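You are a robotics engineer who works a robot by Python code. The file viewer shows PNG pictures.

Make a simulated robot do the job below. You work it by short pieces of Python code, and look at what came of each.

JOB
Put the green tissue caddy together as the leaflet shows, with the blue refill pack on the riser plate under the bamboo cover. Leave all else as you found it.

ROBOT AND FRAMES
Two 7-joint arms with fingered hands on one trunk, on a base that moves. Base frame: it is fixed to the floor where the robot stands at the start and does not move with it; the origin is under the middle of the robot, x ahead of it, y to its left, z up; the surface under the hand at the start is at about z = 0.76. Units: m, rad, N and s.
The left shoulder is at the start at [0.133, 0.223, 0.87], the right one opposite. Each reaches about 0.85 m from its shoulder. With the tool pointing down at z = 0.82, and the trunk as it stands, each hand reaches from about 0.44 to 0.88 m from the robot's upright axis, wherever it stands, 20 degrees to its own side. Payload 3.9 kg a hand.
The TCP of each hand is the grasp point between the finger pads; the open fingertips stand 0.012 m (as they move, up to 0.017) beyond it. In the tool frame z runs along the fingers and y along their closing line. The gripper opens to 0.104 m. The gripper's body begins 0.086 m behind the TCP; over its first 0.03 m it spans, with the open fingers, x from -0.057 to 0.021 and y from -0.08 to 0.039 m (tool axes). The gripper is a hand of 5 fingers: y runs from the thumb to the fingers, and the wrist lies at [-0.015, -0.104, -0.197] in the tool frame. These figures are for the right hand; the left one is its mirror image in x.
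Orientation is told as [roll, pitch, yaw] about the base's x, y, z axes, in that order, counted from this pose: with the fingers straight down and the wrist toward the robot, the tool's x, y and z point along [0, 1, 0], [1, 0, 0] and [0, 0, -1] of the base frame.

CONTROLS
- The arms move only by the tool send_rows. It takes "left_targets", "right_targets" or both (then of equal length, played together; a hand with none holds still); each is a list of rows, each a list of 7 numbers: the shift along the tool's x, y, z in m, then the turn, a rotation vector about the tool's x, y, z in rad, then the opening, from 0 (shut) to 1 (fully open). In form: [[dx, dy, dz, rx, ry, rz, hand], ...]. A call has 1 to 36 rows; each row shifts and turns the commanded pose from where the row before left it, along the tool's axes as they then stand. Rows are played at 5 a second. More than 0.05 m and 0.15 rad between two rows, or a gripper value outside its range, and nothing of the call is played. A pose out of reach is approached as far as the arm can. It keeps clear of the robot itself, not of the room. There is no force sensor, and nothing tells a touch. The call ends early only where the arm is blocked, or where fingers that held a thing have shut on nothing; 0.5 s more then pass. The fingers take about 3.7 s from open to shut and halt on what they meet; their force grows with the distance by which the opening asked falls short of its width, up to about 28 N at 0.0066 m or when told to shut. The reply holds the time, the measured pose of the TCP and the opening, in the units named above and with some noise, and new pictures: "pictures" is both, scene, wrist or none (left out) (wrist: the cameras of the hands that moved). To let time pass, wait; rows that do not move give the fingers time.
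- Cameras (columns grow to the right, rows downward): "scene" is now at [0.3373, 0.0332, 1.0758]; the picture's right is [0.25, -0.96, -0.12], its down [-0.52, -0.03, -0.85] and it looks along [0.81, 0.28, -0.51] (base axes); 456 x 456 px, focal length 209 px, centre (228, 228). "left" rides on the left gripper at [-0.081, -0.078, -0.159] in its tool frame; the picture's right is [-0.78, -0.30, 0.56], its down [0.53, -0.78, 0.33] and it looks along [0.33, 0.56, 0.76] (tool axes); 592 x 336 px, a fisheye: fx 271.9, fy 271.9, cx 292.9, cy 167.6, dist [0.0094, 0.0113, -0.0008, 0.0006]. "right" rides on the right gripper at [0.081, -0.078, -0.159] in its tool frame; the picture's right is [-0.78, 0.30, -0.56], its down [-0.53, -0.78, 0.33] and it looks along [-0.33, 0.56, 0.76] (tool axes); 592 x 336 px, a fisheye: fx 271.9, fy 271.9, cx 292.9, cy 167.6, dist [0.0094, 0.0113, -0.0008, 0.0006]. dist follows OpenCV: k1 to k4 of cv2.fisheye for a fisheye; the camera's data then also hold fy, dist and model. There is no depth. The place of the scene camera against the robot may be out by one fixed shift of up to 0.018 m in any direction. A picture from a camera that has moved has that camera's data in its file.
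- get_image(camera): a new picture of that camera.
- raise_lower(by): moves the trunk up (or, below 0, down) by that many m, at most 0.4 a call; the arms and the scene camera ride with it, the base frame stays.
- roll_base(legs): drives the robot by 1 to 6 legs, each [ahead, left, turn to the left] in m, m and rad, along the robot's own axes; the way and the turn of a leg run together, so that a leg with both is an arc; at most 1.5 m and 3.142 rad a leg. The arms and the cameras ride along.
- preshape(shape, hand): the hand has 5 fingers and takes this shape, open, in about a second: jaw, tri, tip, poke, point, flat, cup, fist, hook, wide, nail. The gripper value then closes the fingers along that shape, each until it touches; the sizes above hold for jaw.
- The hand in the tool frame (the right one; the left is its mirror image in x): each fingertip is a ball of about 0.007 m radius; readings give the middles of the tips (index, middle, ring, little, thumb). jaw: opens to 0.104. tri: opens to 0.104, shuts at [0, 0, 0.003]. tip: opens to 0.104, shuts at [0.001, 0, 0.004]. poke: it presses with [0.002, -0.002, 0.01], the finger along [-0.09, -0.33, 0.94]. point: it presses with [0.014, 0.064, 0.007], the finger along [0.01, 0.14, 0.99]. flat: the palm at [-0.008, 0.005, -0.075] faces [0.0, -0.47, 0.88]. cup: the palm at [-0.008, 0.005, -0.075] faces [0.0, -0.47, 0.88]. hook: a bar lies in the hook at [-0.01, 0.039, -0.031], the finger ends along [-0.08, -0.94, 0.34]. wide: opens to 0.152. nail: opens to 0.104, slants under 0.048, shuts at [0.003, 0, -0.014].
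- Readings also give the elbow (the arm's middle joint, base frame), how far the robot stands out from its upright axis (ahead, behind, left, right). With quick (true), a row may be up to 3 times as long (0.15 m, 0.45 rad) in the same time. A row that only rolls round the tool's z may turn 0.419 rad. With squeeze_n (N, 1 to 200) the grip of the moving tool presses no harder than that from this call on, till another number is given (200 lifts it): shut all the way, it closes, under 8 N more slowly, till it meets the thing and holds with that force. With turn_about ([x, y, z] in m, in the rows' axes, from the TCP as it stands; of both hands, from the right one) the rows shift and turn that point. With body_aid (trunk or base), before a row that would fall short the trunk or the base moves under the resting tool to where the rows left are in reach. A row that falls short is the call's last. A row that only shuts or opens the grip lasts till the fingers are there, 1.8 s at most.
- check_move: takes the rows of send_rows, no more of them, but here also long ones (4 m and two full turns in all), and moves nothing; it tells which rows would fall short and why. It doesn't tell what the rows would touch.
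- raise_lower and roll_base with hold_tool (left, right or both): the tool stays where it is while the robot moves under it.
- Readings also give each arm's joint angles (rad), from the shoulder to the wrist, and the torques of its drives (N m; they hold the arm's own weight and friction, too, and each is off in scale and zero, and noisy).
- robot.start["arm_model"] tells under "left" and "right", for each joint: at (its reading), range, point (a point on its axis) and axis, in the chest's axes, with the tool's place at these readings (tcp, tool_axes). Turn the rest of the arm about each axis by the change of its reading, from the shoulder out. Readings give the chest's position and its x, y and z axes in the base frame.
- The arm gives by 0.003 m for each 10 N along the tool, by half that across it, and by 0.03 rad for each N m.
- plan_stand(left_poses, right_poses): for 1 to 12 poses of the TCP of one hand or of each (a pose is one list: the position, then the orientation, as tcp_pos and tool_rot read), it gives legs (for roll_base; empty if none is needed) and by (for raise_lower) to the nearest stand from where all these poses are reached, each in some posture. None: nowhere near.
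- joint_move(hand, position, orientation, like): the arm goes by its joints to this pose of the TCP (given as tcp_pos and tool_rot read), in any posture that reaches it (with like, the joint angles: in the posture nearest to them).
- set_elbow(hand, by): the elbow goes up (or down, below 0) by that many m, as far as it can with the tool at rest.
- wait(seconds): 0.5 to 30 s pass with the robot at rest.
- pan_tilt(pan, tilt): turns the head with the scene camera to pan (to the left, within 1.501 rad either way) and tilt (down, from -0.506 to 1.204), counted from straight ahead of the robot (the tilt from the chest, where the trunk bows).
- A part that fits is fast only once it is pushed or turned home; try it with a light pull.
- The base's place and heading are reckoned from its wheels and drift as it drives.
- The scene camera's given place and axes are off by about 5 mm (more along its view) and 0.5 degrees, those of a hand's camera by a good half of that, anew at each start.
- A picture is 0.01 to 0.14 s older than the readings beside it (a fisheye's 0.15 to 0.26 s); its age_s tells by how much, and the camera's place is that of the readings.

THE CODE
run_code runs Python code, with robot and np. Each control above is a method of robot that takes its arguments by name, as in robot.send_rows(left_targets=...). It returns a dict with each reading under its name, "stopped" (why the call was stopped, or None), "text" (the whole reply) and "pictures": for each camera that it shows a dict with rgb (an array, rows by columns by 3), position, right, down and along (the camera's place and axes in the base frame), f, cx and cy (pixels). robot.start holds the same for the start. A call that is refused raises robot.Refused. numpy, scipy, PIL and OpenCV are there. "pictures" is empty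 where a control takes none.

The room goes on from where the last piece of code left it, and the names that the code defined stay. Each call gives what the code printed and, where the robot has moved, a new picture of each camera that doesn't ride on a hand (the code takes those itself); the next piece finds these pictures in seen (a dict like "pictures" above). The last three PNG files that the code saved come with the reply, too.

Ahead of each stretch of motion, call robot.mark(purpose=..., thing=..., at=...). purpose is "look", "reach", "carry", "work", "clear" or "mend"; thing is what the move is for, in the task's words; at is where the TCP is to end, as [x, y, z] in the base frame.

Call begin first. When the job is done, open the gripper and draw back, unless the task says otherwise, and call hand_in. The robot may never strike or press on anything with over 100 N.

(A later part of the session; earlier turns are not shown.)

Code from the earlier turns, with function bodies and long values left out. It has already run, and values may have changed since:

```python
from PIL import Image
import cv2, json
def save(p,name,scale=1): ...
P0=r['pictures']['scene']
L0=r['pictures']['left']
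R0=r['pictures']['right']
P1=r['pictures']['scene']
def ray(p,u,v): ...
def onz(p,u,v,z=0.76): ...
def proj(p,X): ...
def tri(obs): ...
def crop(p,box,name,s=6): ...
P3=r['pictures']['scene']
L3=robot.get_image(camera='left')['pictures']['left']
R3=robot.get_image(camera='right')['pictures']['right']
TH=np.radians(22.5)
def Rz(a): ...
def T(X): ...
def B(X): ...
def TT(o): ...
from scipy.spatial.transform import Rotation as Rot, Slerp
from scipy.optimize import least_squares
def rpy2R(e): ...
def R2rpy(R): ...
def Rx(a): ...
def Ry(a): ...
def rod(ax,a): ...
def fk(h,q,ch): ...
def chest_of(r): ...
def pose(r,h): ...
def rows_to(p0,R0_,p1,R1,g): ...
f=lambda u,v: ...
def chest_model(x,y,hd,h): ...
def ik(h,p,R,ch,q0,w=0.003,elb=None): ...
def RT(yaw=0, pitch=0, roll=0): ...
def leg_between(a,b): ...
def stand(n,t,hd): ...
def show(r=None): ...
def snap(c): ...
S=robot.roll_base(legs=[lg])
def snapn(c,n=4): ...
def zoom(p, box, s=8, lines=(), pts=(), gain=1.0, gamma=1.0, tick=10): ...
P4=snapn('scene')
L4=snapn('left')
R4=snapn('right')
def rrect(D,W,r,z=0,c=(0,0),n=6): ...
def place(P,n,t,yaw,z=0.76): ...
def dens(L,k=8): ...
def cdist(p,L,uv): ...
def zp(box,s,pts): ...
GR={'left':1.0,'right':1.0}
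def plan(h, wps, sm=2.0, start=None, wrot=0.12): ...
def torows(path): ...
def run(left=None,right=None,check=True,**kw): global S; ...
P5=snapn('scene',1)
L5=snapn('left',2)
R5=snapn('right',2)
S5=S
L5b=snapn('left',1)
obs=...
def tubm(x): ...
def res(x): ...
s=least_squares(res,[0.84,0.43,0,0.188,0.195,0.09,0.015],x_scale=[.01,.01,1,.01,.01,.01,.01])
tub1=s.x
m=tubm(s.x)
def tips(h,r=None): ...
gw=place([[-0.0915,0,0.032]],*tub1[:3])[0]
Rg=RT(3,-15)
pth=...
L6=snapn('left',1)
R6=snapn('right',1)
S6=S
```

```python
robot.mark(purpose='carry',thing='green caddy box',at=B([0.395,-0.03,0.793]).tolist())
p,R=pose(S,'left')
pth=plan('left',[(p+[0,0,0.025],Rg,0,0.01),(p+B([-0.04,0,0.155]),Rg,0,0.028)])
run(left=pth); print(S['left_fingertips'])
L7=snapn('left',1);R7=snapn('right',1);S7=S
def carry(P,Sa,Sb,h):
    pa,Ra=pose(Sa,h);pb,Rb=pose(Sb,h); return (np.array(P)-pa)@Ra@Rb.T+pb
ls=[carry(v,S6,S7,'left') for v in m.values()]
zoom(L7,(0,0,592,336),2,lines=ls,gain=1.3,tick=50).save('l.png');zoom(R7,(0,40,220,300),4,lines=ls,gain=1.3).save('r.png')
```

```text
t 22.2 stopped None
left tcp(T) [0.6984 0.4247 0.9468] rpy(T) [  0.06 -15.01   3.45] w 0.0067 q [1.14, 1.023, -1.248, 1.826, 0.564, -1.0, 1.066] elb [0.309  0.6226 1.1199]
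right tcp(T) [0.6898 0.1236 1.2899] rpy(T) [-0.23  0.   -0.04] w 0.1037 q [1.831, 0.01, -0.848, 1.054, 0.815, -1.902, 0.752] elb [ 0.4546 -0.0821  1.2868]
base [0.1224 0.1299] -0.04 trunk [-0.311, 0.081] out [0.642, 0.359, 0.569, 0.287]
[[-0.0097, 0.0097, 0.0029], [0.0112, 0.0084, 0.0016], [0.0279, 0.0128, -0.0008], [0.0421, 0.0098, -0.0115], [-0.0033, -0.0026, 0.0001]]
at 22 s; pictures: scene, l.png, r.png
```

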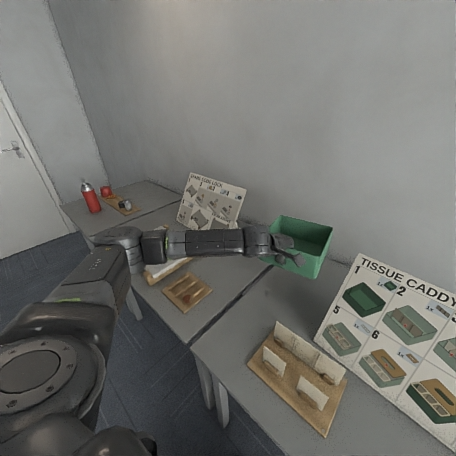

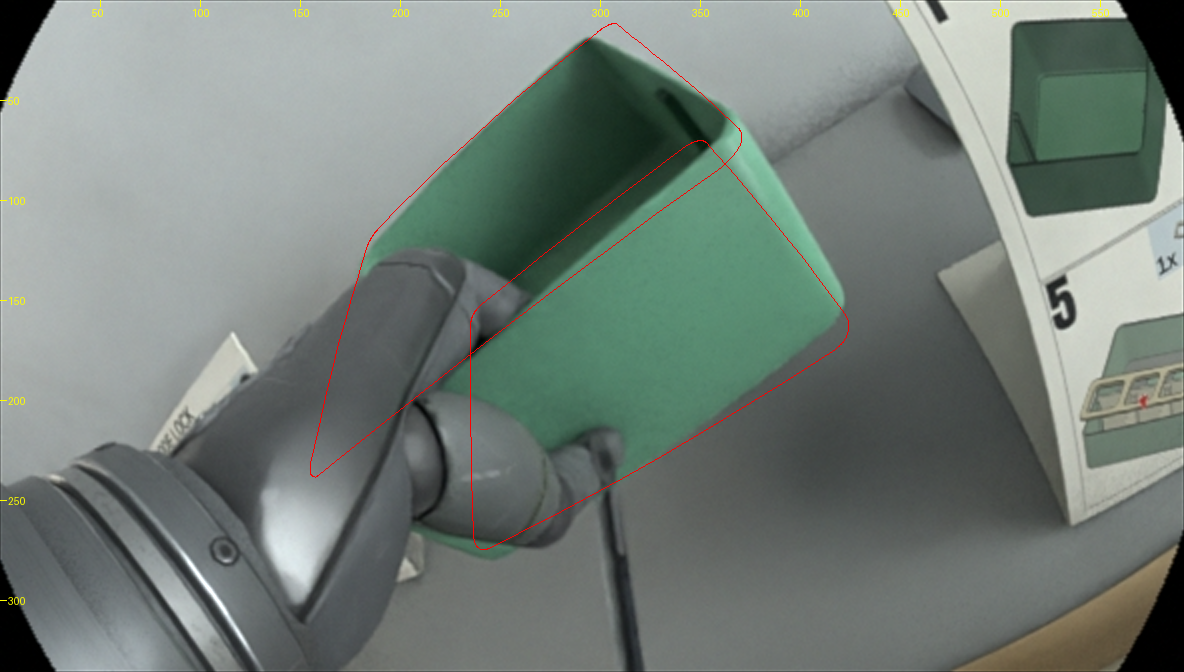

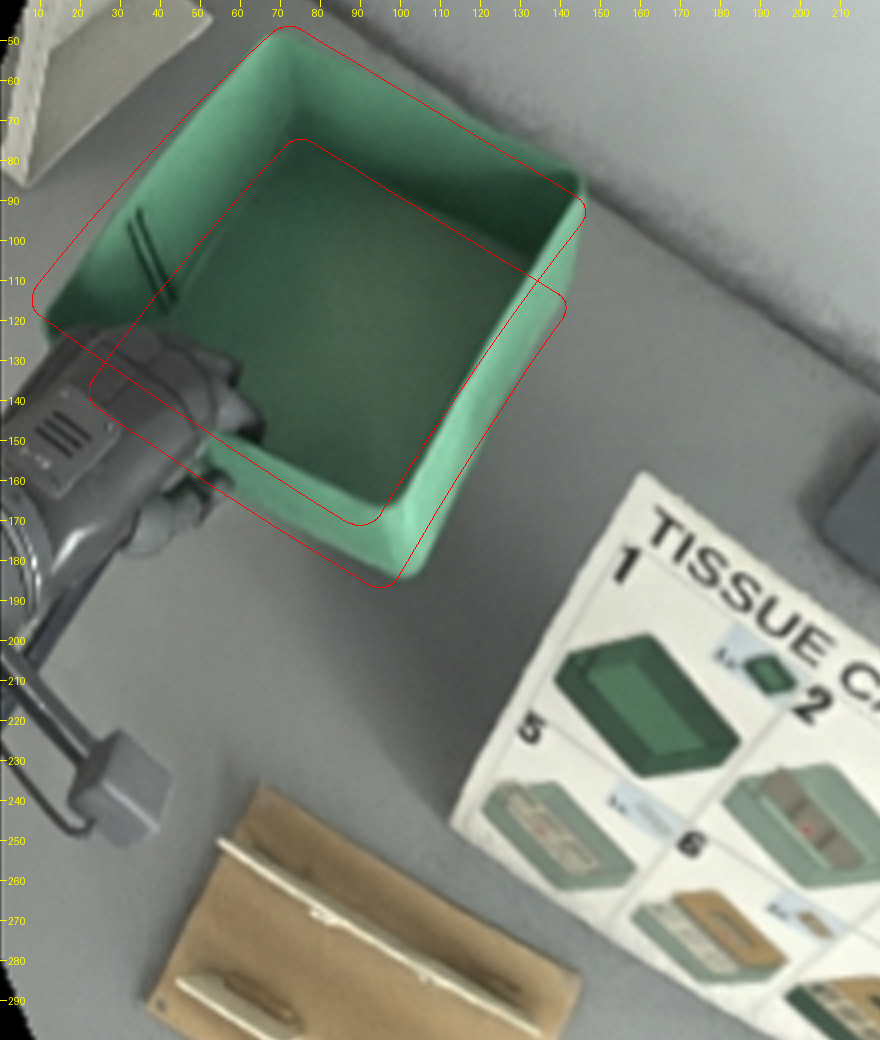

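```python
def camR(p): return np.array([p['right'],p['down'],p['along']]).T
for nm,p,r_,h in [('L0',L0,robot.start,'left'),('L5',L5,S5,'left'),('L6',L6,S6,'left'),('L7',L7,S7,'left'),('R0',R0,robot.start,'right'),('R5',R5,S5,'right'),('R6',R6,S6,'right'),('R7',R7,S7,'right')]:
    tp,tR=pose(r_,h); print(nm,tR.T@(p['position']-tp),Rot.from_matrix(tR.T@camR(p)).as_rotvec())
for i in range(3):
    p=snap('left'); print(p['position'],Rot.from_matrix(camR(p)).as_rotvec())
PL=[('tub',[.393,-.03,.793],RT(0,-15)),('ldpick',[.57,.265,.83],RT()),('ldhi',[.455,-.03,.94],RT()),('ldlo',[.455,-.03,.83],RT()),('sd',[.48,.32,.82],RT()),('sdhi',[.425,-.06,.94],RT(-90)),('sdlo',[.425,-.06,.83],RT(-90)),('ris',[.52,-.03,.775],RT(-90))]
for bn,bt,hh in [(-0.11,0,0.311),(-0.06,0,0.311),(-0.11,0,0.2),(-0.08,0,0.2)]:
    b=B([bn,bt,0]);ch=chest_model(b[0],b[1],TH,hh);q=np.array(S['left_joint angles']);print(bn,bt,hh)
    for nm,p,R in PL:
        q,e,pts=ik('left',B(p),R,ch,q); print('  ',nm,round(e,4),q.round(2),T(pts[3]))
```

```text
L0 [-0.0823 -0.0792 -0.1598] [-0.6741 -0.6718 -2.504 ]
L5 [-0.0815 -0.078  -0.1601] [-0.6732 -0.6687 -2.508 ]
L6 [-0.0804 -0.0776 -0.1597] [-0.6751 -0.6749 -2.5065]
L7 [-0.0823 -0.0784 -0.1593] [-0.672  -0.6734 -2.5056]
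R0 [ 0.0823 -0.0785 -0.1566] [-0.675   0.6732  2.5086]
R5 [ 0.0823 -0.078  -0.1572] [-0.6728  0.6698  2.5087]
R6 [ 0.0822 -0.078  -0.1571] [-0.6726  0.6699  2.509 ]
R7 [ 0.0823 -0.0781 -0.157 ] [-0.6735  0.672   2.5084]
[0.4136 0.5343 1.0803] [-1.5683  1.5491  0.0972]
[0.4136 0.5343 1.0803] [-1.5683  1.5491  0.0972]
[0.4136 0.5343 1.0803] [-1.5683  1.5491  0.0972]
-0.11 0 0.311
   tub 0.0001 [ 0.9   0.22 -1.48  1.57 -0.01 -1.35  1.48] [0.1584 0.2748 0.9892]
   ldpick 0.0002 [ 1.1   0.49 -1.09  0.9   0.83 -0.88  0.44] [0.1758 0.3614 1.064 ]
   ldhi 0.0001 [ 1.19  0.13 -1.19  1.41  0.53 -1.52  1.09] [0.2131 0.2479 1.0755]
   ldlo 0.0 [ 1.04  0.11 -1.28  1.28  0.41 -1.3   1.14] [0.1911 0.2427 1.0297]
   sd 0.0001 [ 0.97  0.84 -1.15  1.38  0.82 -0.87  0.63] [0.102  0.4555 1.0672]
   sdhi 0.0001 [ 1.22  0.11 -1.03  1.06  1.45 -1.32 -0.8 ] [0.2169 0.243  1.0847]
   sdlo 0.0 [ 1.07  0.06 -1.07  0.89  1.41 -1.17 -0.98] [0.1984 0.2269 1.0416]
   ris 0.0413 [ 1.21 -0.18 -0.96  0.13  1.54 -1.08 -1.54] [0.2091 0.1507 1.0855]
-0.06 0 0.311
   tub 0.0001 [ 0.84  0.24 -1.51  1.73 -0.08 -1.48  1.52] [0.1942 0.2838 0.9753]
   ldpick 0.0001 [ 1.05  0.66 -1.17  1.23  0.78 -0.93  0.65] [0.1942 0.41   1.0635]
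   ldhi 0.0001 [ 1.19  0.19 -1.25  1.63  0.55 -1.62  1.23] [0.26   0.267  1.0732]
   ldlo 0.0 [ 1.03  0.19 -1.36  1.5   0.4  -1.41  1.28] [0.2366 0.2658 1.0264]
   sd 0.0001 [ 0.99  0.99 -1.29  1.6   0.77 -0.86  0.83] [0.1232 0.4867 1.089 ]
   sdhi 0.0001 [ 1.21  0.23 -1.15  1.35  1.48 -1.24 -0.61] [0.2607 0.2825 1.0817]
   sdlo 0.0 [ 1.05  0.2  -1.21  1.21  1.43 -1.09 -0.77] [0.24   0.2721 1.034 ]
   ris 0.0038 [ 1.18 -0.17 -1.04  0.16  1.6  -1.12 -1.51] [0.256  0.1506 1.0776]
-0.11 0 0.2
   tub 0.0001 [ 1.2   0.24 -1.39  1.94  0.14 -1.72  1.42] [0.2317 0.2832 0.903 ]
   ldpick 0.0001 [ 1.33  0.68 -0.98  1.37  0.84 -1.23  0.57] [0.2016 0.4182 0.9718]
   ldhi 0.0 [ 1.55  0.14 -1.09  1.62  0.7  -1.81  1.15] [0.2786 0.2511 1.0114]
   ldlo 0.0 [ 1.37  0.18 -1.22  1.63  0.56 -1.64  1.21] [0.2602 0.2646 0.9532]
   sd 0.0001 [ 1.23  1.03 -1.03  1.74  0.93 -1.16  0.69] [0.1203 0.4957 0.9885]
   sdhi 0.0001 [ 1.53  0.17 -0.97  1.34  1.51 -1.48 -0.51] [0.2765 0.2644 1.0077]
   sdlo 0.0 [ 1.34  0.2  -1.04  1.35  1.42 -1.33 -0.6 ] [0.2574 0.2735 0.9495]
   ris 0.0001 [ 1.41  0.03 -1.    0.71  1.48 -1.3  -1.09] [0.2682 0.2186 0.9678]
-0.08 0 0.2
   tub 0.0001 [ 1.17  0.23 -1.41  2.03  0.1  -1.8   1.44] [0.2562 0.2812 0.8938]
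   ldpick 0.0001 [ 1.28  0.76 -0.97  1.52  0.83 -1.26  0.64] [0.2134 0.4372 0.968 ]
   ldhi 0.0 [ 1.53  0.15 -1.1   1.73  0.71 -1.88  1.22] [0.3072 0.2548 1.0061]
   ldlo 0.0 [ 1.35  0.2  -1.24  1.74  0.55 -1.71  1.27] [0.2872 0.2706 0.948 ]
   sd 0.0001 [ 1.22  1.11 -1.06  1.87  0.93 -1.15  0.76] [0.1291 0.5102 0.9987]
   sdhi 0.0001 [ 1.52  0.23 -1.01  1.49  1.53 -1.45 -0.4 ] [0.3035 0.2812 1.006 ]
   sdlo 0.0 [ 1.34  0.26 -1.09  1.5   1.42 -1.3  -0.5 ] [0.2832 0.2913 0.9479]
   ris 0.0001 [ 1.35  0.14 -1.06  0.97  1.49 -1.27 -0.94] [0.2908 0.2529 0.9514]
at 22 s; pictures: none, as the robot has not moved
```

```python
r=robot.roll_base(legs=[[-0.185,-0.015,0],[-0.027,-0.105,0]]); S={**S,**r}; show()
if not r['stopped']:
    Rp=RT(0,-15,0); Rp=Rot.from_rotvec(B([1,0,0])*np.radians(5)).as_matrix()@Rp
    pth=plan('left',[(B([0.40,0.12,0.95]),Rp,0,0.03),(B([0.393,-0.02,0.93]),Rp,0,0.03),(B([0.393,-0.03,0.83]),Rp,0,0.022)])
    run(left=pth)
    r=robot.pan_tilt(pan=0.05,tilt=0.85); S={**S,**r}
    P8=snapn('scene',1);L8=snapn('left',1);R8=snapn('right',1);S8=S
    ls=[carry(v,S6,S8,'left') for v in m.values()]
    zoom(L8,(0,0,592,336),2,lines=ls,gain=1.3,tick=50).save('l.png');zoom(R8,(0,0,592,336),2,gain=1.3,tick=50).save('r.png'); save(P8,'s.png',2)
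```

```text
t 25.2 stopped None
left tcp(T) [0.4834 0.3021 0.9461] rpy(T) [  0.06 -15.24   3.34] w 0.0079 q [1.136, 1.023, -1.248, 1.827, 0.559, -0.998, 1.068] elb [0.0962 0.5004 1.1202]
right tcp(T) [0.4761 0.0033 1.288 ] rpy(T) [-0.17  0.06  0.02] w 0.1037 q [1.831, 0.007, -0.848, 1.051, 0.815, -1.902, 0.752] elb [ 0.2389 -0.1996  1.288 ]
base [-0.0909  0.0086] 0.36 trunk [-0.312, 0.08] out [0.642, 0.359, 0.569, 0.287]
t 29.5 stopped None
left tcp(T) [ 0.3943 -0.0313  0.8306] rpy(T) [  5.1  -14.9   -1.13] w 0.0083 q [1.007, 0.175, -1.553, 1.662, 0.073, -1.543, 1.482] elb [0.1997 0.2685 1.0157]
right tcp(T) [0.4756 0.0023 1.2898] rpy(T) [-0.11 -0.11 -0.04] w 0.1037 q [1.831, 0.007, -0.848, 1.052, 0.815, -1.902, 0.754] elb [ 0.2432 -0.2008  1.2871]
base [-0.091   0.0087] 0.36 trunk [-0.312, 0.08] out [0.642, 0.359, 0.313, 0.289]
at 31 s; pictures: scene, l.png, r.png, s.png
```

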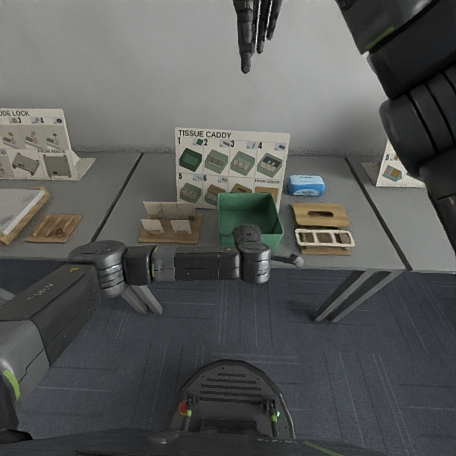

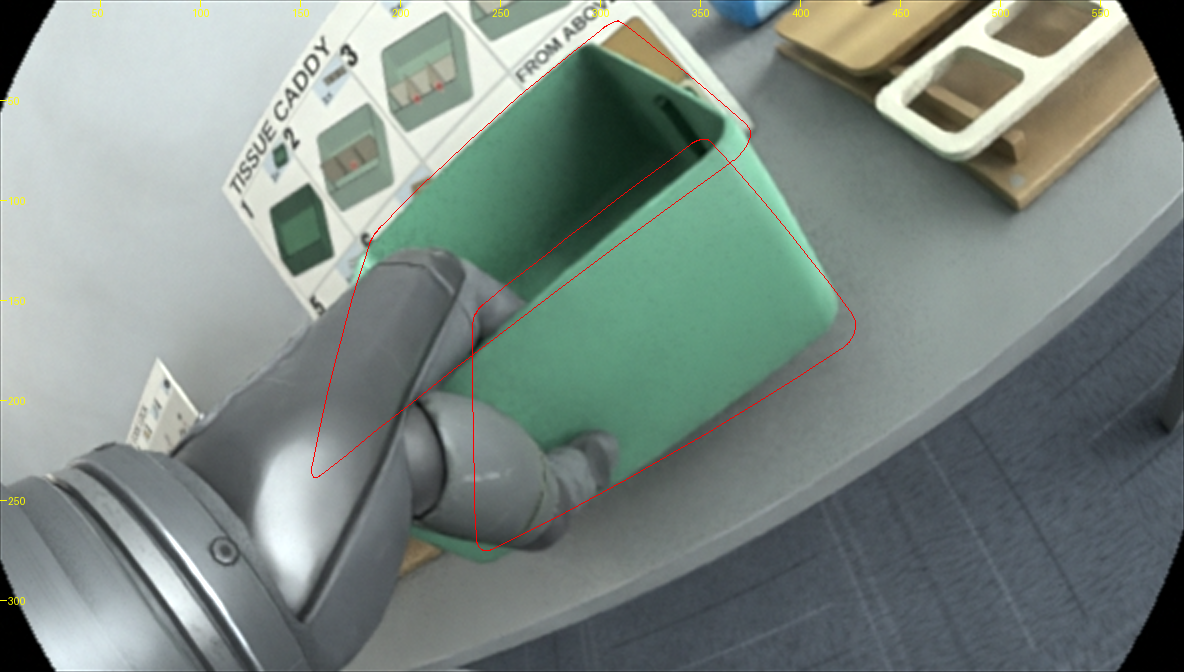

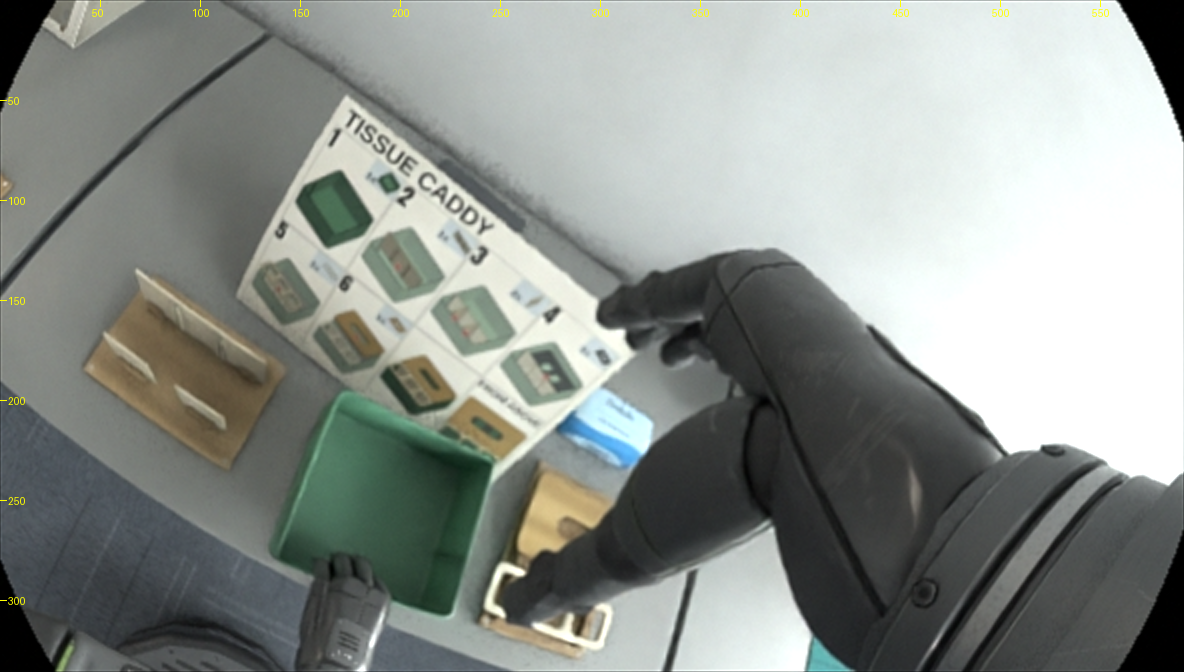

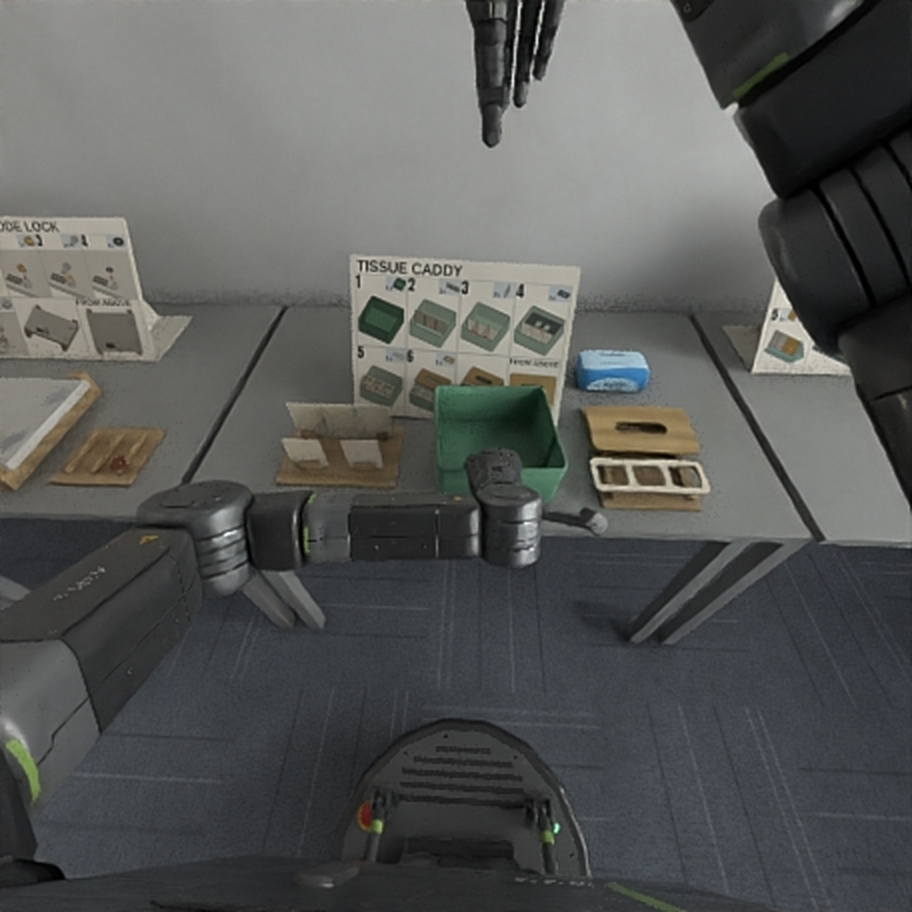

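```python
print('edge L8',[T(onz(L8,u/2,v/2)) for u,v in [(560,600),(800,468),(1100,258)]])
print('edge P8',[T(onz(P8,u/2,v/2)) for u,v in [(50,514),(600,536),(812,540)]])
print('leafBR',TT([(L8,754/2,130/2),(R8,495/2,478/2)]),T(onz(L8,754/2,130/2)),'tray',TT([(L8,1019/2,208/2),(R8,480/2,621/2),(P8,604/2,507/2)]))
def place6(P,x,z=0.76): return B(np.array(P)@Rot.from_euler('xyz',x[3:6],degrees=True).as_matrix().T+[x[0],x[1],z+x[2]])
obs=[(L8,'top',zp((0,0),2,[(588,41),(520,95),(430,180),(650,69),(710,100),(728,125),(680,180),(560,278)])),
 (L8,'bot',zp((0,0),2,[(838,312),(780,367),(680,440),(495,562)])),
 (R8,'top',zp((0,0),2,[(345,391),(420,425),(494,461),(475,545),(450,617),(400,604),(271,550),(305,462)])),
 (P8,'top',zp((0,0),2,[(437,386),(490,387),(543,389),(556,432),(564,467),(435,430),(440,468)]))]
def tub6(x): return dict(top=place6(rrect(.185,.195,.014,.09),x),bot=place6(rrect(.185,.195,.014,0),x))
s=least_squares(lambda x:np.concatenate([cdist(p,tub6(x)[k],uv)*(1 if p is L8 else .5) for p,k,uv in obs]),[0.487,-0.03,0.035,0,0,0],x_scale=[.01]*3+[1]*3); print(s.x,s.fun.round(1))
print(T(tub6(s.x)['bot'])[2::6])
```

```text
edge L8 [array([0.3767, 0.0595, 0.76  ]), array([ 0.3791, -0.078 ,  0.76  ]), array([ 0.3746, -0.2256,  0.76  ])]
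edge P8 [array([0.3621, 0.7465, 0.76  ]), array([ 0.3673, -0.2103,  0.76  ]), array([ 0.3777, -0.5631,  0.76  ])]
leafBR (array([ 0.61  , -0.1634,  0.7549]), [[2.3, -4.7], [-2.6, -0.6]]) [ 0.596  -0.1554  0.76  ] tray (array([ 0.4206, -0.2227,  0.7615]), [[0.6, -5.8], [-0.2, -0.3], [-0.9, 1.0]])
[ 0.4866 -0.0224  0.0395  4.5353 -0.5652  6.5978] [-0.5 -0.2  0.2 -0.2  0.6 -0.6  0.9 -0.1  0.5 -0.1 -0.4  0.2  0.2  0.5  1.2  1.2  1.  -0.1  1.1  0.5  1.3  0.8  0.8 -0.  -0.5  0.9  0.2]
[[ 0.5652  0.0787  0.8077]
 [ 0.3895  0.0615  0.8062]
 [ 0.4079 -0.1236  0.7914]
 [ 0.5837 -0.1064  0.7929]]
at 31 s; pictures: none, as the robot has not moved
```

```python
x=s.x
Rt=Rz(TH)@Rot.from_euler('xyz',x[3:6],degrees=True).as_matrix(); pt=B([x[0],x[1],0.76+x[2]])
p,R=pose(S,'left'); dR=Rz(TH)@Rt.T
p1=B([0.487,-0.03,0.759])+dR@(p-pt); R1=dR@R; print(T(p1),np.degrees(R2rpy(Rz(-TH)@R1)))
run(left=plan('left',[(p1+[0,0,0.012],R1,0,0.01),(p1,R1,0,0.005)],wrot=0.05))
L9=snapn('left',1)
zoom(L9,(0,0,592,336),2,lines=tub6([.487,-.03,0,0,0,0]).values(),gain=1.3,tick=50).save('l.png')
```

```text
[ 0.3931 -0.0272  0.7913] [  0.3699 -14.8993  -6.5323]
t 32.8 stopped None
left tcp(T) [ 0.3931 -0.0258  0.7937] rpy(T) [  0.4  -15.18  -6.86] w 0.0082 q [0.951, 0.265, -1.576, 1.653, 0.017, -1.3, 1.494] elb [0.1819 0.2992 1.0029]
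right tcp(T) [0.475  0.0023 1.2901] rpy(T) [-0.11 -0.11 -0.04] w 0.1037 q [1.831, 0.007, -0.848, 1.051, 0.815, -1.902, 0.754] elb [ 0.2423 -0.2027  1.2884]
base [-0.091   0.0087] 0.36 trunk [-0.312, 0.08] out [0.641, 0.36, 0.346, 0.289]
at 33 s; pictures: scene, l.png
```

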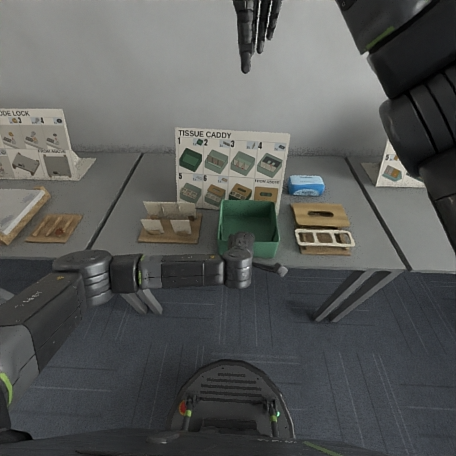

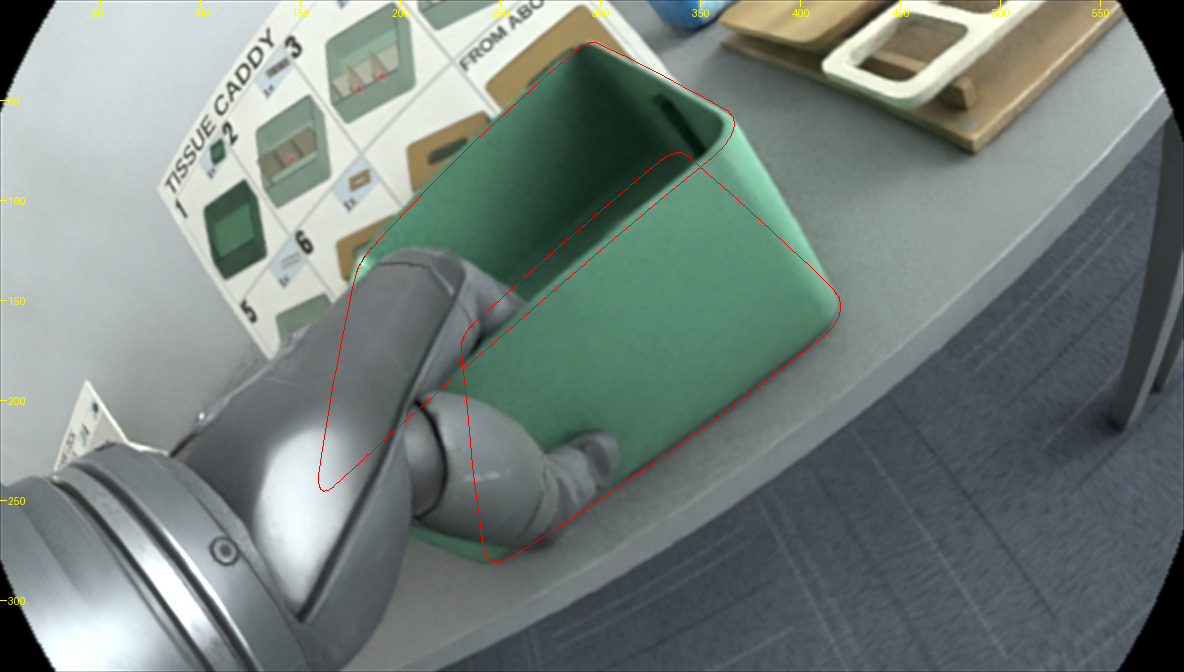

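```python
MOUNT={}
for h,lst in (('left',[(L0,robot.start),(L5,S5),(L6,S6),(L7,S7),(L8,S8),(L9,S)]),('right',[(R0,robot.start),(R5,S5),(R6,S6),(R7,S7),(R8,S8)])):
    MOUNT[h]=(np.mean([pose(r_,h)[1].T@(p['position']-pose(r_,h)[0]) for p,r_ in lst],0),Rot.from_matrix([pose(r_,h)[1].T@camR(p) for p,r_ in lst]).mean().as_matrix())
print(MOUNT)
def vcam(h,p,R,like=None):
    c=dict(like or (L9 if h=='left' else R8)); c['position']=p+R@MOUNT[h][0]; c['right'],c['down'],c['along']=(R@MOUNT[h][1]).T; return c
def toolof(h,c):
    R=Rot.from_matrix(camR(c)).as_matrix()@MOUNT[h][1].T; return c['position']-R@MOUNT[h][0],R
ims=[]
for yaw,pit,rol,cp in [(20,0,30,[0.48,-0.25,1.06]),(45,-5,15,[0.47,-0.25,1.06])]:
    R=RT(yaw,pit,rol); p=B(cp)-R@MOUNT['right'][0]
    q,e,pts=ik('right',p,R,chest_of(S),np.array(S['right_joint angles'])); print(T(p),round(e,4),q.round(2),T(pts[3]),T(pts[5]))
    c=vcam('right',p,R)
    ims.append(np.array(zoom(c,(0,0,592,336),2,lines=list(tub6([.487,-.03,0,0,0,0]).values())+[(B([[.455,-.124,.85],[.455,.064,.85],[.455,.064,.925],[.455,-.124,.925],[.455,-.124,.85]]),'blue')],tick=50)))
Image.fromarray(np.vstack(ims)).save('r.png')
```

```text
{'left': (array([-0.0813, -0.0778, -0.1594]), array([[-0.7759,  0.5352,  0.334 ],
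       [-0.2962, -0.7765,  0.5562],
       [ 0.557 ,  0.3327,  0.761 ]])), 'right': (array([ 0.0818, -0.0783, -0.1572]), array([[-0.7771, -0.5332, -0.3343],
       [ 0.295 , -0.7779,  0.5549],
       [-0.5559,  0.3326,  0.7618]]))}
[ 0.5509 -0.2159  0.883 ] 0.0001 [ 0.99  0.39 -0.38  0.75  1.22 -1.22 -0.31] [ 0.1889 -0.3333  1.0388] [ 0.491  -0.3564  1.0464]
[ 0.5629 -0.2113  0.8945] 0.0003 [ 1.19  0.3  -0.44  0.44  1.25 -1.3  -0.91] [ 0.2239 -0.3041  1.0905] [ 0.5239 -0.3425  1.0715]
at 33 s; pictures: r.png
```

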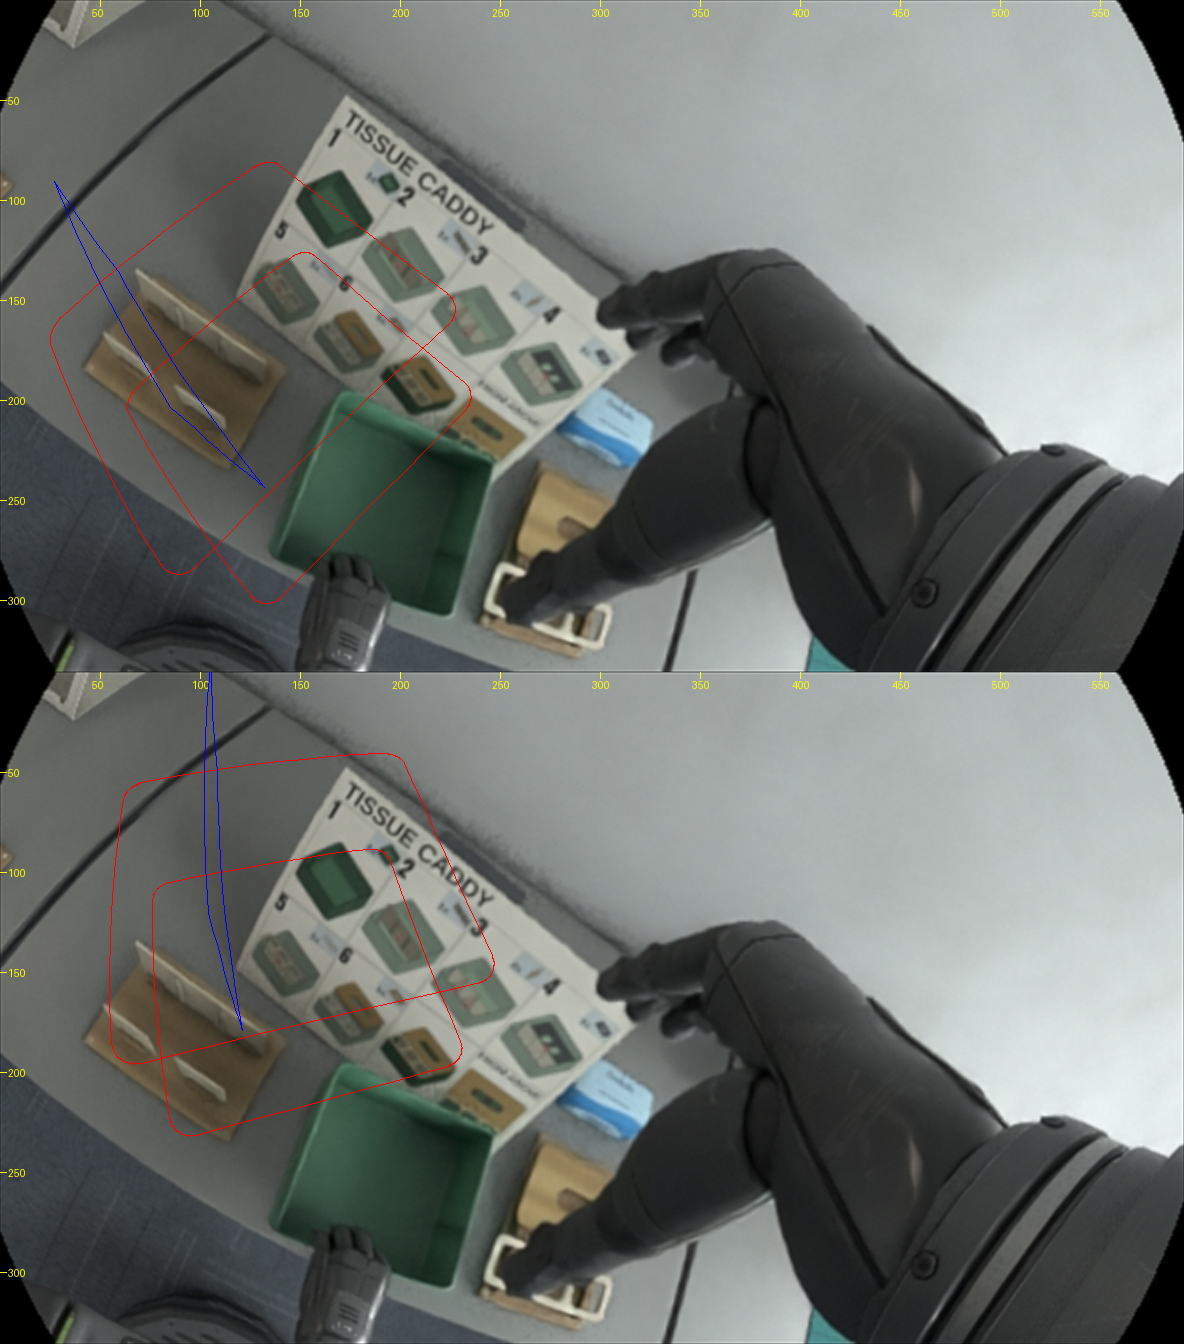

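```python
robot.mark(purpose='clear',thing='green caddy box',at=B([0.44,0.0,0.94]).tolist())
p,R=pose(S,'left')
run(left=plan('left',[(p,R,0.33,1),(p+B([0.003,0,0.085]),R,0.38,0.025),(B([0.44,0.0,0.94]),RT(0,-3),0.38,0.03)],sm=1.5))
L10=snapn('left',3);R10=snapn('right',2);S10=S
robot.mark(purpose='reach',thing='long divider',at=B([0.57,0.265,0.83]).tolist())
Rob=RT(20,0,35); pob=B([0.48,-0.245,1.05])-Rob@MOUNT['right'][0]; print(T(pob))
run(left=plan('left',[(B([0.53,0.22,0.935]),RT(0,0),0.38,0.035),(B([0.565,0.265,0.895]),RT(0,0),0.38,0.02)]),
    right=plan('right',[(B([0.52,-0.21,1.05]),RT(15,0,25),0.9,0.04),(pob,Rob,0.8,0.035)]))
L11=snapn('left',3);R11=snapn('right',3);P11=snapn('scene',2);S11=S
tb=list(tub6([.487,-.03,0,0,0,0]).values())
zoom(L10,(0,0,592,336),2,lines=tb,gain=1.3,tick=50).save('s.png');zoom(L11,(0,0,592,336),2,gain=1.1,tick=50).save('l.png');zoom(R11,(0,0,592,336),2,lines=tb,gain=1.3,tick=50).save('r.png')
```

```text
t 37.6 stopped None
left tcp(T) [ 0.4408 -0.0003  0.9367] rpy(T) [ 0.06 -2.92  0.3 ] w 0.0396 q [1.22, 0.264, -1.314, 1.646, 0.546, -1.539, 1.26] elb [0.2289 0.2971 1.0842]
right tcp(T) [0.4754 0.0024 1.2899] rpy(T) [-0.11 -0.11 -0.04] w 0.1037 q [1.829, 0.007, -0.848, 1.054, 0.815, -1.902, 0.754] elb [ 0.2423 -0.2027  1.2884]
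base [-0.091   0.0087] 0.36 trunk [-0.312, 0.08] out [0.641, 0.359, 0.355, 0.289]
[ 0.5457 -0.1964  0.8743]
t 41.9 stopped None
left tcp(T) [0.5657 0.2669 0.8943] rpy(T) [ 0.06  0.11 -0.04] w 0.0396 q [1.201, 0.63, -1.192, 1.194, 0.881, -1.021, 0.599] elb [0.1847 0.4108 1.0971]
right tcp(T) [ 0.5435 -0.1977  0.8741] rpy(T) [35.01  0.11 19.78] w 0.0817 q [1.002, 0.463, -0.632, 0.763, 1.517, -1.119, -0.276] elb [ 0.186  -0.349   1.0445]
base [-0.091   0.0087] 0.36 trunk [-0.312, 0.08] out [0.718, 0.359, 0.477, 0.434]
at 42 s; pictures: scene, s.png, l.png, r.png
```

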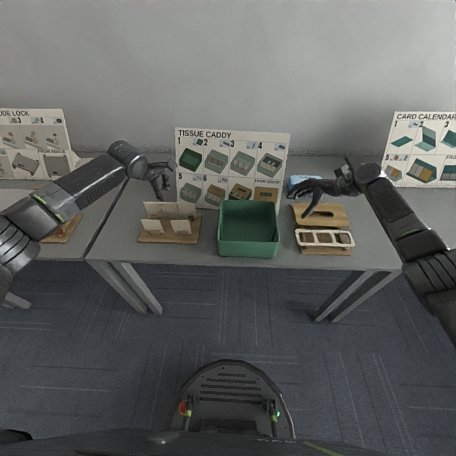

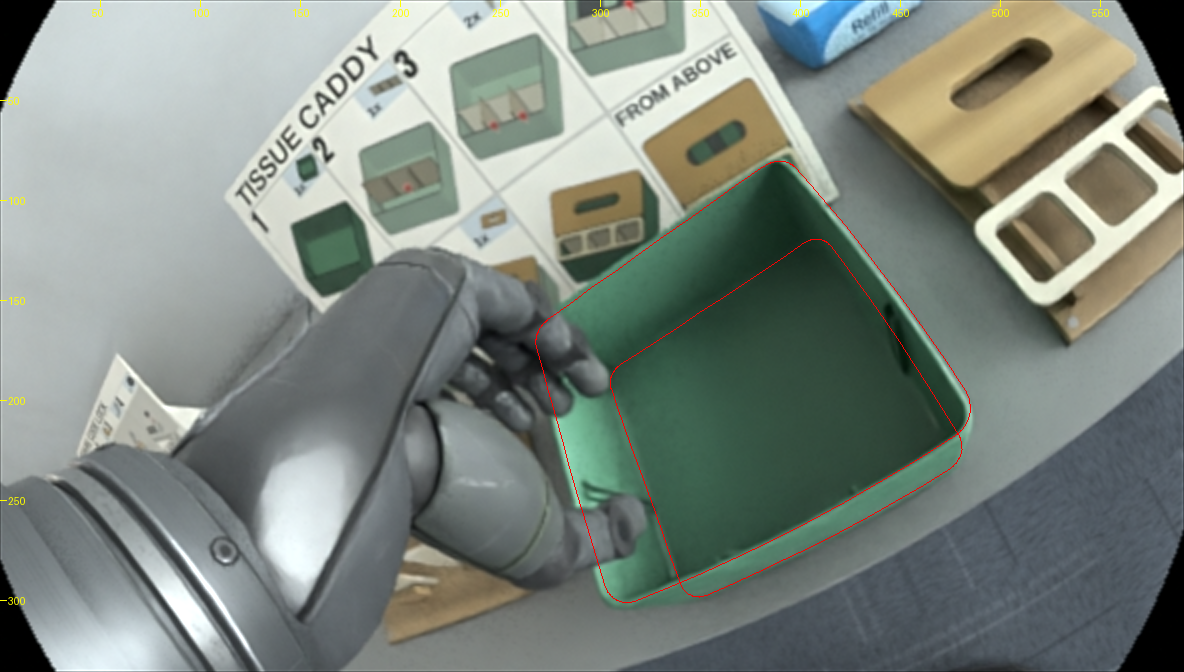

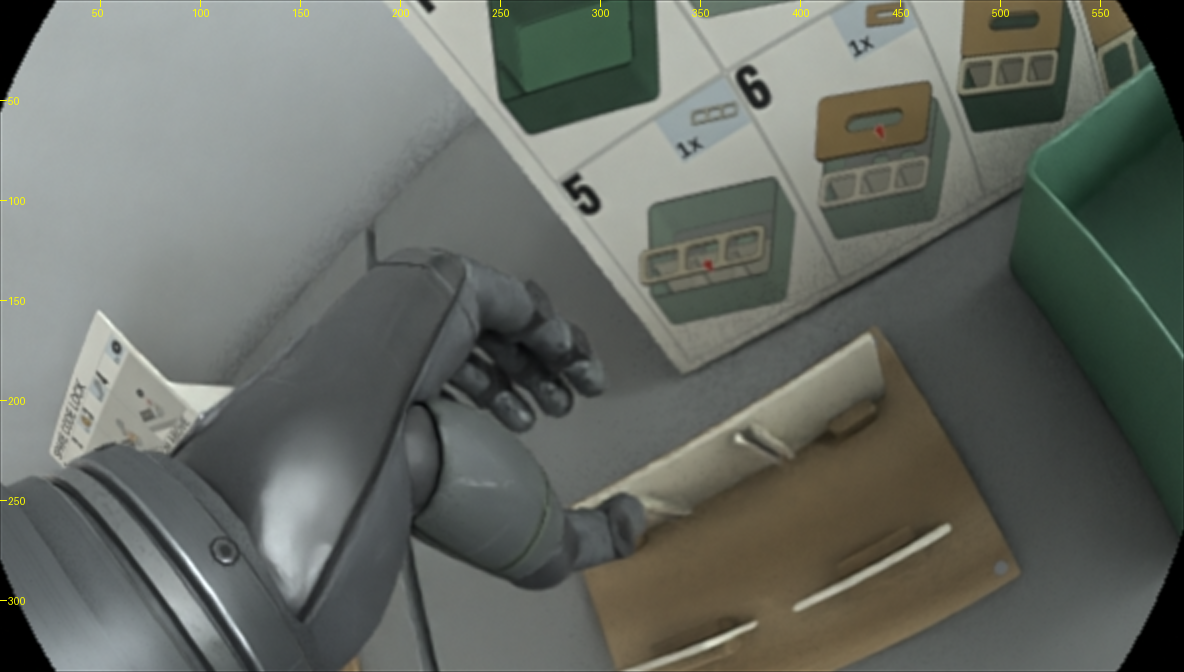

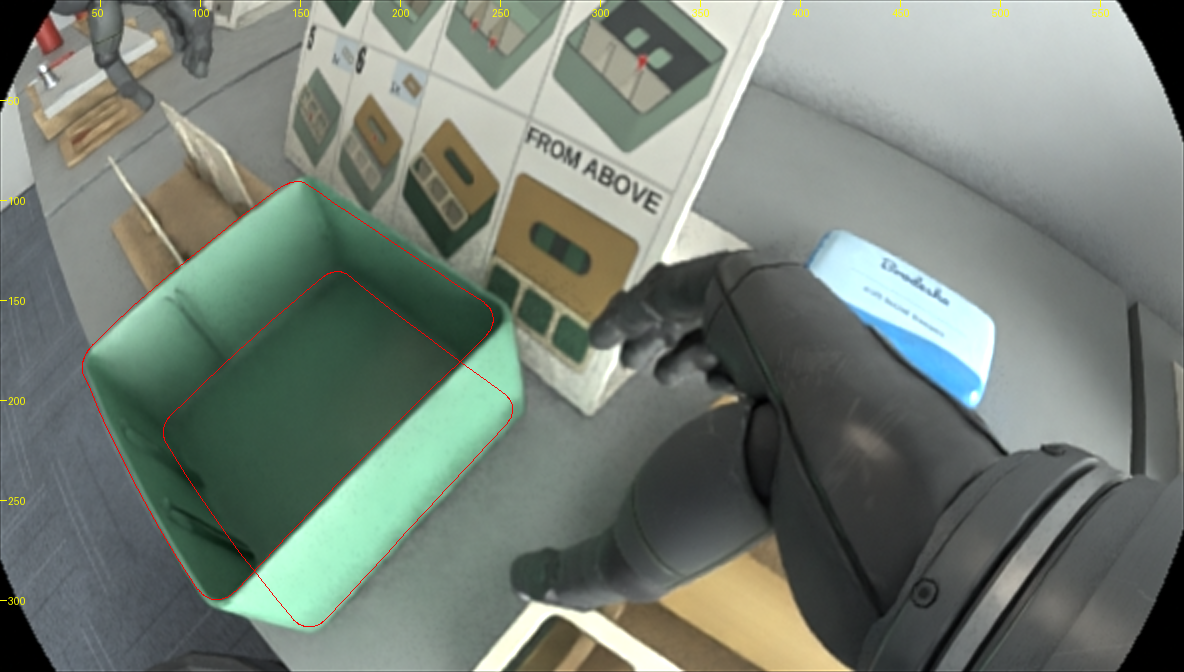

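```python
views=[('P0',P0,'scene',0),('P1',P1,'scene',0),('P3',P3,'scene',0),('L0',L0,'left',0),('R0',R0,'right',0),('L3',L3,'left',0),('R3',R3,'right',0),
 ('P4',P4,'scene',1),('L4',L4,'left',1),('R4',R4,'right',1),('L7',L7,'left',1),
 ('P11',P11,'scene',2),('L8',L8,'left',2),('L9',L9,'left',2),('L10',L10,'left',2),('L11',L11,'left',2),('R10',R10,'right',2),('R11',R11,'right',2)]
O=B([0.777,0.249,1.035]); ex=B([0.742,-0.167,1.035])-O; ex/=np.linalg.norm(ex); ey=B([0.634,0.262,0.762])-O; ey-=ex*(ey@ex); ey/=np.linalg.norm(ey)
def gray(p): return cv2.cvtColor(p.get('img',p['rgb']).astype(np.float32),cv2.COLOR_RGB2GRAY)
def rect(p,O,ex,ey,w,h,res=0.001,color=False):
    U,V=np.meshgrid(np.arange(w)*res,np.arange(h)*res); X=O+U.reshape(-1,1)*ex+V.reshape(-1,1)*ey
    uv=proj(p,X).reshape(h,w,2).astype(np.float32)-0.5
    return cv2.remap(p.get('img',p['rgb']).astype(np.float32) if color else gray(p),uv[...,0],uv[...,1],cv2.INTER_CUBIC,borderValue=0)
CAL={c:np.zeros(9) for c in ('scene','left','right')}; SH=np.zeros(3); ST={0:np.zeros(3),1:np.zeros(3),2:np.zeros(3)}
def cal(p,c,st=None,CAL_=None,SH_=None,ST_=None):
    k=(CAL_ or CAL)[c]; q=dict(p); R=Rot.from_matrix(camR(p)).as_matrix()
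    pos=p['position']+R@k[:3]; R=R@Rot.from_rotvec(k[3:6]).as_matrix()
    if c=='scene': pos=pos+(SH if SH_ is None else SH_)
    if st is not None:
        s=(ST_ or ST)[st]; pos=Rz(s[2])@pos+[s[0],s[1],0]; R=Rz(s[2])@R
    q['position']=pos; q['right'],q['down'],q['along']=R.T
    q['f']=p['f']*(1+k[6]); q['cx']=p['cx']+k[7]; q['cy']=p['cy']+k[8]
    if 'fy' in p: q['fy']=p['fy']*(1+k[6])
    return q
def match(O,ex,ey,sr=14,hw=16):
    rs={n:cv2.GaussianBlur(rect(cal(p,c,st),O,ex,ey,430,315),(0,0),1.2) for n,p,c,st in views}
    ref=rs['P0']; fs=cv2.goodFeaturesToTrack(ref,160,0.01,14,blockSize=9).reshape(-1,2).astype(int)
    fs=[f for f in fs if hw+3<f[0]<420-hw-3 and hw+3<f[1]<305-hw-3]
    ob=[]
    for vi,(n,p,c,st) in enumerate(views):
        im=cv2.copyMakeBorder(rs[n],40,40,40,40,0); q=cal(p,c,st); cnt=0
        for j,(x,y) in enumerate(fs):
            tpl=ref[y-hw:y+hw+1,x-hw:x+hw+1]; win=im[40+y-hw-sr:40+y+hw+sr+1,40+x-hw-sr:40+x+hw+sr+1]
            cc=cv2.matchTemplate(win,tpl,cv2.TM_CCOEFF_NORMED); iy,ix=np.unravel_index(cc.argmax(),cc.shape)
            if cc.max()<0.92 or min(ix,iy)==0 or max(ix,iy)==2*sr or win[iy:iy+2*hw+1,ix:ix+2*hw+1].min()<3: continue
            dx=0.5*(cc[iy,ix-1]-cc[iy,ix+1])/(cc[iy,ix-1]-2*cc[iy,ix]+cc[iy,ix+1]); dy=0.5*(cc[iy-1,ix]-cc[iy+1,ix])/(cc[iy-1,ix]-2*cc[iy,ix]+cc[iy+1,ix])
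            X=O+ex*(x+ix-sr+dx)*.001+ey*(y+iy-sr+dy)*.001; ob.append((vi,j,*proj(q,X)[0])); cnt+=1
        print(n,cnt,end='; ')
    return np.array(fs,float)*.001,np.array(ob),rs
fs,ob,rs=match(O,ex,ey)
def bundle(fs,ob,O,ex,ey,intr=0.003,extra=None):
    Rl=np.array([ex,ey,np.cross(ex,ey)]).T; nf=len(fs); sts=[k for k in ST if k!=2]; ns=3*len(sts)
    def unpack(x):
        C={c:x[9*i:9*i+9] for i,c in enumerate(('scene','left','right'))}; ST_={k:x[36+3*i:39+3*i] for i,k in enumerate(sts)}; ST_[2]=np.zeros(3)
        R=Rot.from_rotvec(x[33:36]).as_matrix()@Rl; o=O+x[30:33]; f2=fs+x[36+ns:].reshape(-1,2)
        return C,x[27:30],ST_,o,R,o+f2@R[:,:2].T
    sig=np.r_[[.006]*3,[.01]*3,intr,intr*300,intr*300,np.tile(np.r_[[.003]*3,[.006]*3,intr,intr*300,intr*300],2),[.008]*3,[.05]*6,[.01]*ns,[.002]*(2*nf)]
    def res(x,parts=False):
        C,sh,ST_,o,R,X=unpack(x); out=[]
        for vi,(n,p,c,st) in enumerate(views):
            m=ob[ob[:,0]==vi]
            if len(m): 
                e=(proj(cal(p,c,st,C,sh,ST_),X[m[:,1].astype(int)])-m[:,2:]); out.append(e.ravel()/0.4)
                if parts: print(n,len(m),e.mean(0).round(2),e.std(0).round(2))
        if extra: out.append(extra(C,sh,ST_))
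        return np.concatenate(out+[x/sig])
    s=least_squares(res,np.zeros(len(sig)),x_scale=sig,loss='soft_l1',max_nfev=25); res(s.x,True)
    cov=np.linalg.inv(s.jac.T@s.jac); print('sd',np.sqrt(np.diag(cov))[:30])
    return unpack(s.x)
C,sh,ST_,o,Rl,X=bundle(fs,ob,O,ex,ey); print(C,sh,ST_,T(o))
```

```text
P0 125; P1 99; P3 100; L0 89; R0 58; L3 88; R3 98; P4 71; L4 106; R4 69; L7 6; P11 82; L8 44; L9 61; L10 73; L11 35; R10 82; R11 25; P0 125 [-0.01 -0.06] [0.11 0.14]
P1 99 [0.01 0.13] [0.15 0.17]
P3 100 [0.06 0.08] [0.07 0.09]
L0 89 [-0.32  0.26] [0.2  0.14]
R0 58 [ 0.01 -0.18] [0.16 0.15]
L3 88 [ 0.47 -0.27] [0.16 0.21]
R3 98 [0.03 0.11] [0.09 0.19]
P4 71 [-0.01 -0.07] [0.14 0.11]
L4 106 [-0.13  0.1 ] [0.2  0.13]
R4 69 [0.11 0.13] [0.16 0.11]
L7 6 [ 1.55 -1.04] [0.31 0.13]
P11 82 [-0.06 -0.08] [0.14 0.08]
L8 44 [-0.34  0.35] [0.17 0.14]
L9 61 [-0.02 -0.06] [0.18 0.12]
L10 73 [ 0.27 -0.46] [0.14 0.26]
L11 35 [-0.02  0.12] [0.17 0.47]
R10 82 [-0.1  -0.18] [0.11 0.12]
R11 25 [-0.1   0.29] [0.13 0.23]
sd [0.0007 0.001  0.0005 0.0008 0.001  0.0003 0.001  0.2002 0.2029 0.0007 0.0006 0.0006 0.0017 0.003  0.0005 0.001  0.8662 0.4412 0.0007 0.0006 0.0005 0.0031
 0.0039 0.0011 0.0012 1.1279 0.9027 0.0007 0.0006 0.001 ]
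{'scene': array([ 0.001 ,  0.0116,  0.0025, -0.0003, -0.0034,  0.0075, -0.0042,  0.9513,  0.3683]), 'left': array([ 0.0021, -0.0034, -0.0002,  0.0022, -0.01  , -0.0087,  0.0047, -4.4066,  1.7455]), 'right': array([ 0.0015, -0.0009,  0.0026, -0.004 , -0.0153, -0.0076, -0.0005, -4.0879,  2.3911])} [ 0.016  -0.0051 -0.0031] {0: array([ 0.001 ,  0.0029, -0.0036]), 1: array([-0.0035,  0.0027, -0.0022]), 2: array([0., 0., 0.])} [0.7878 0.2381 1.0245]
at 42 s; pictures: none, as the robot has not moved
```

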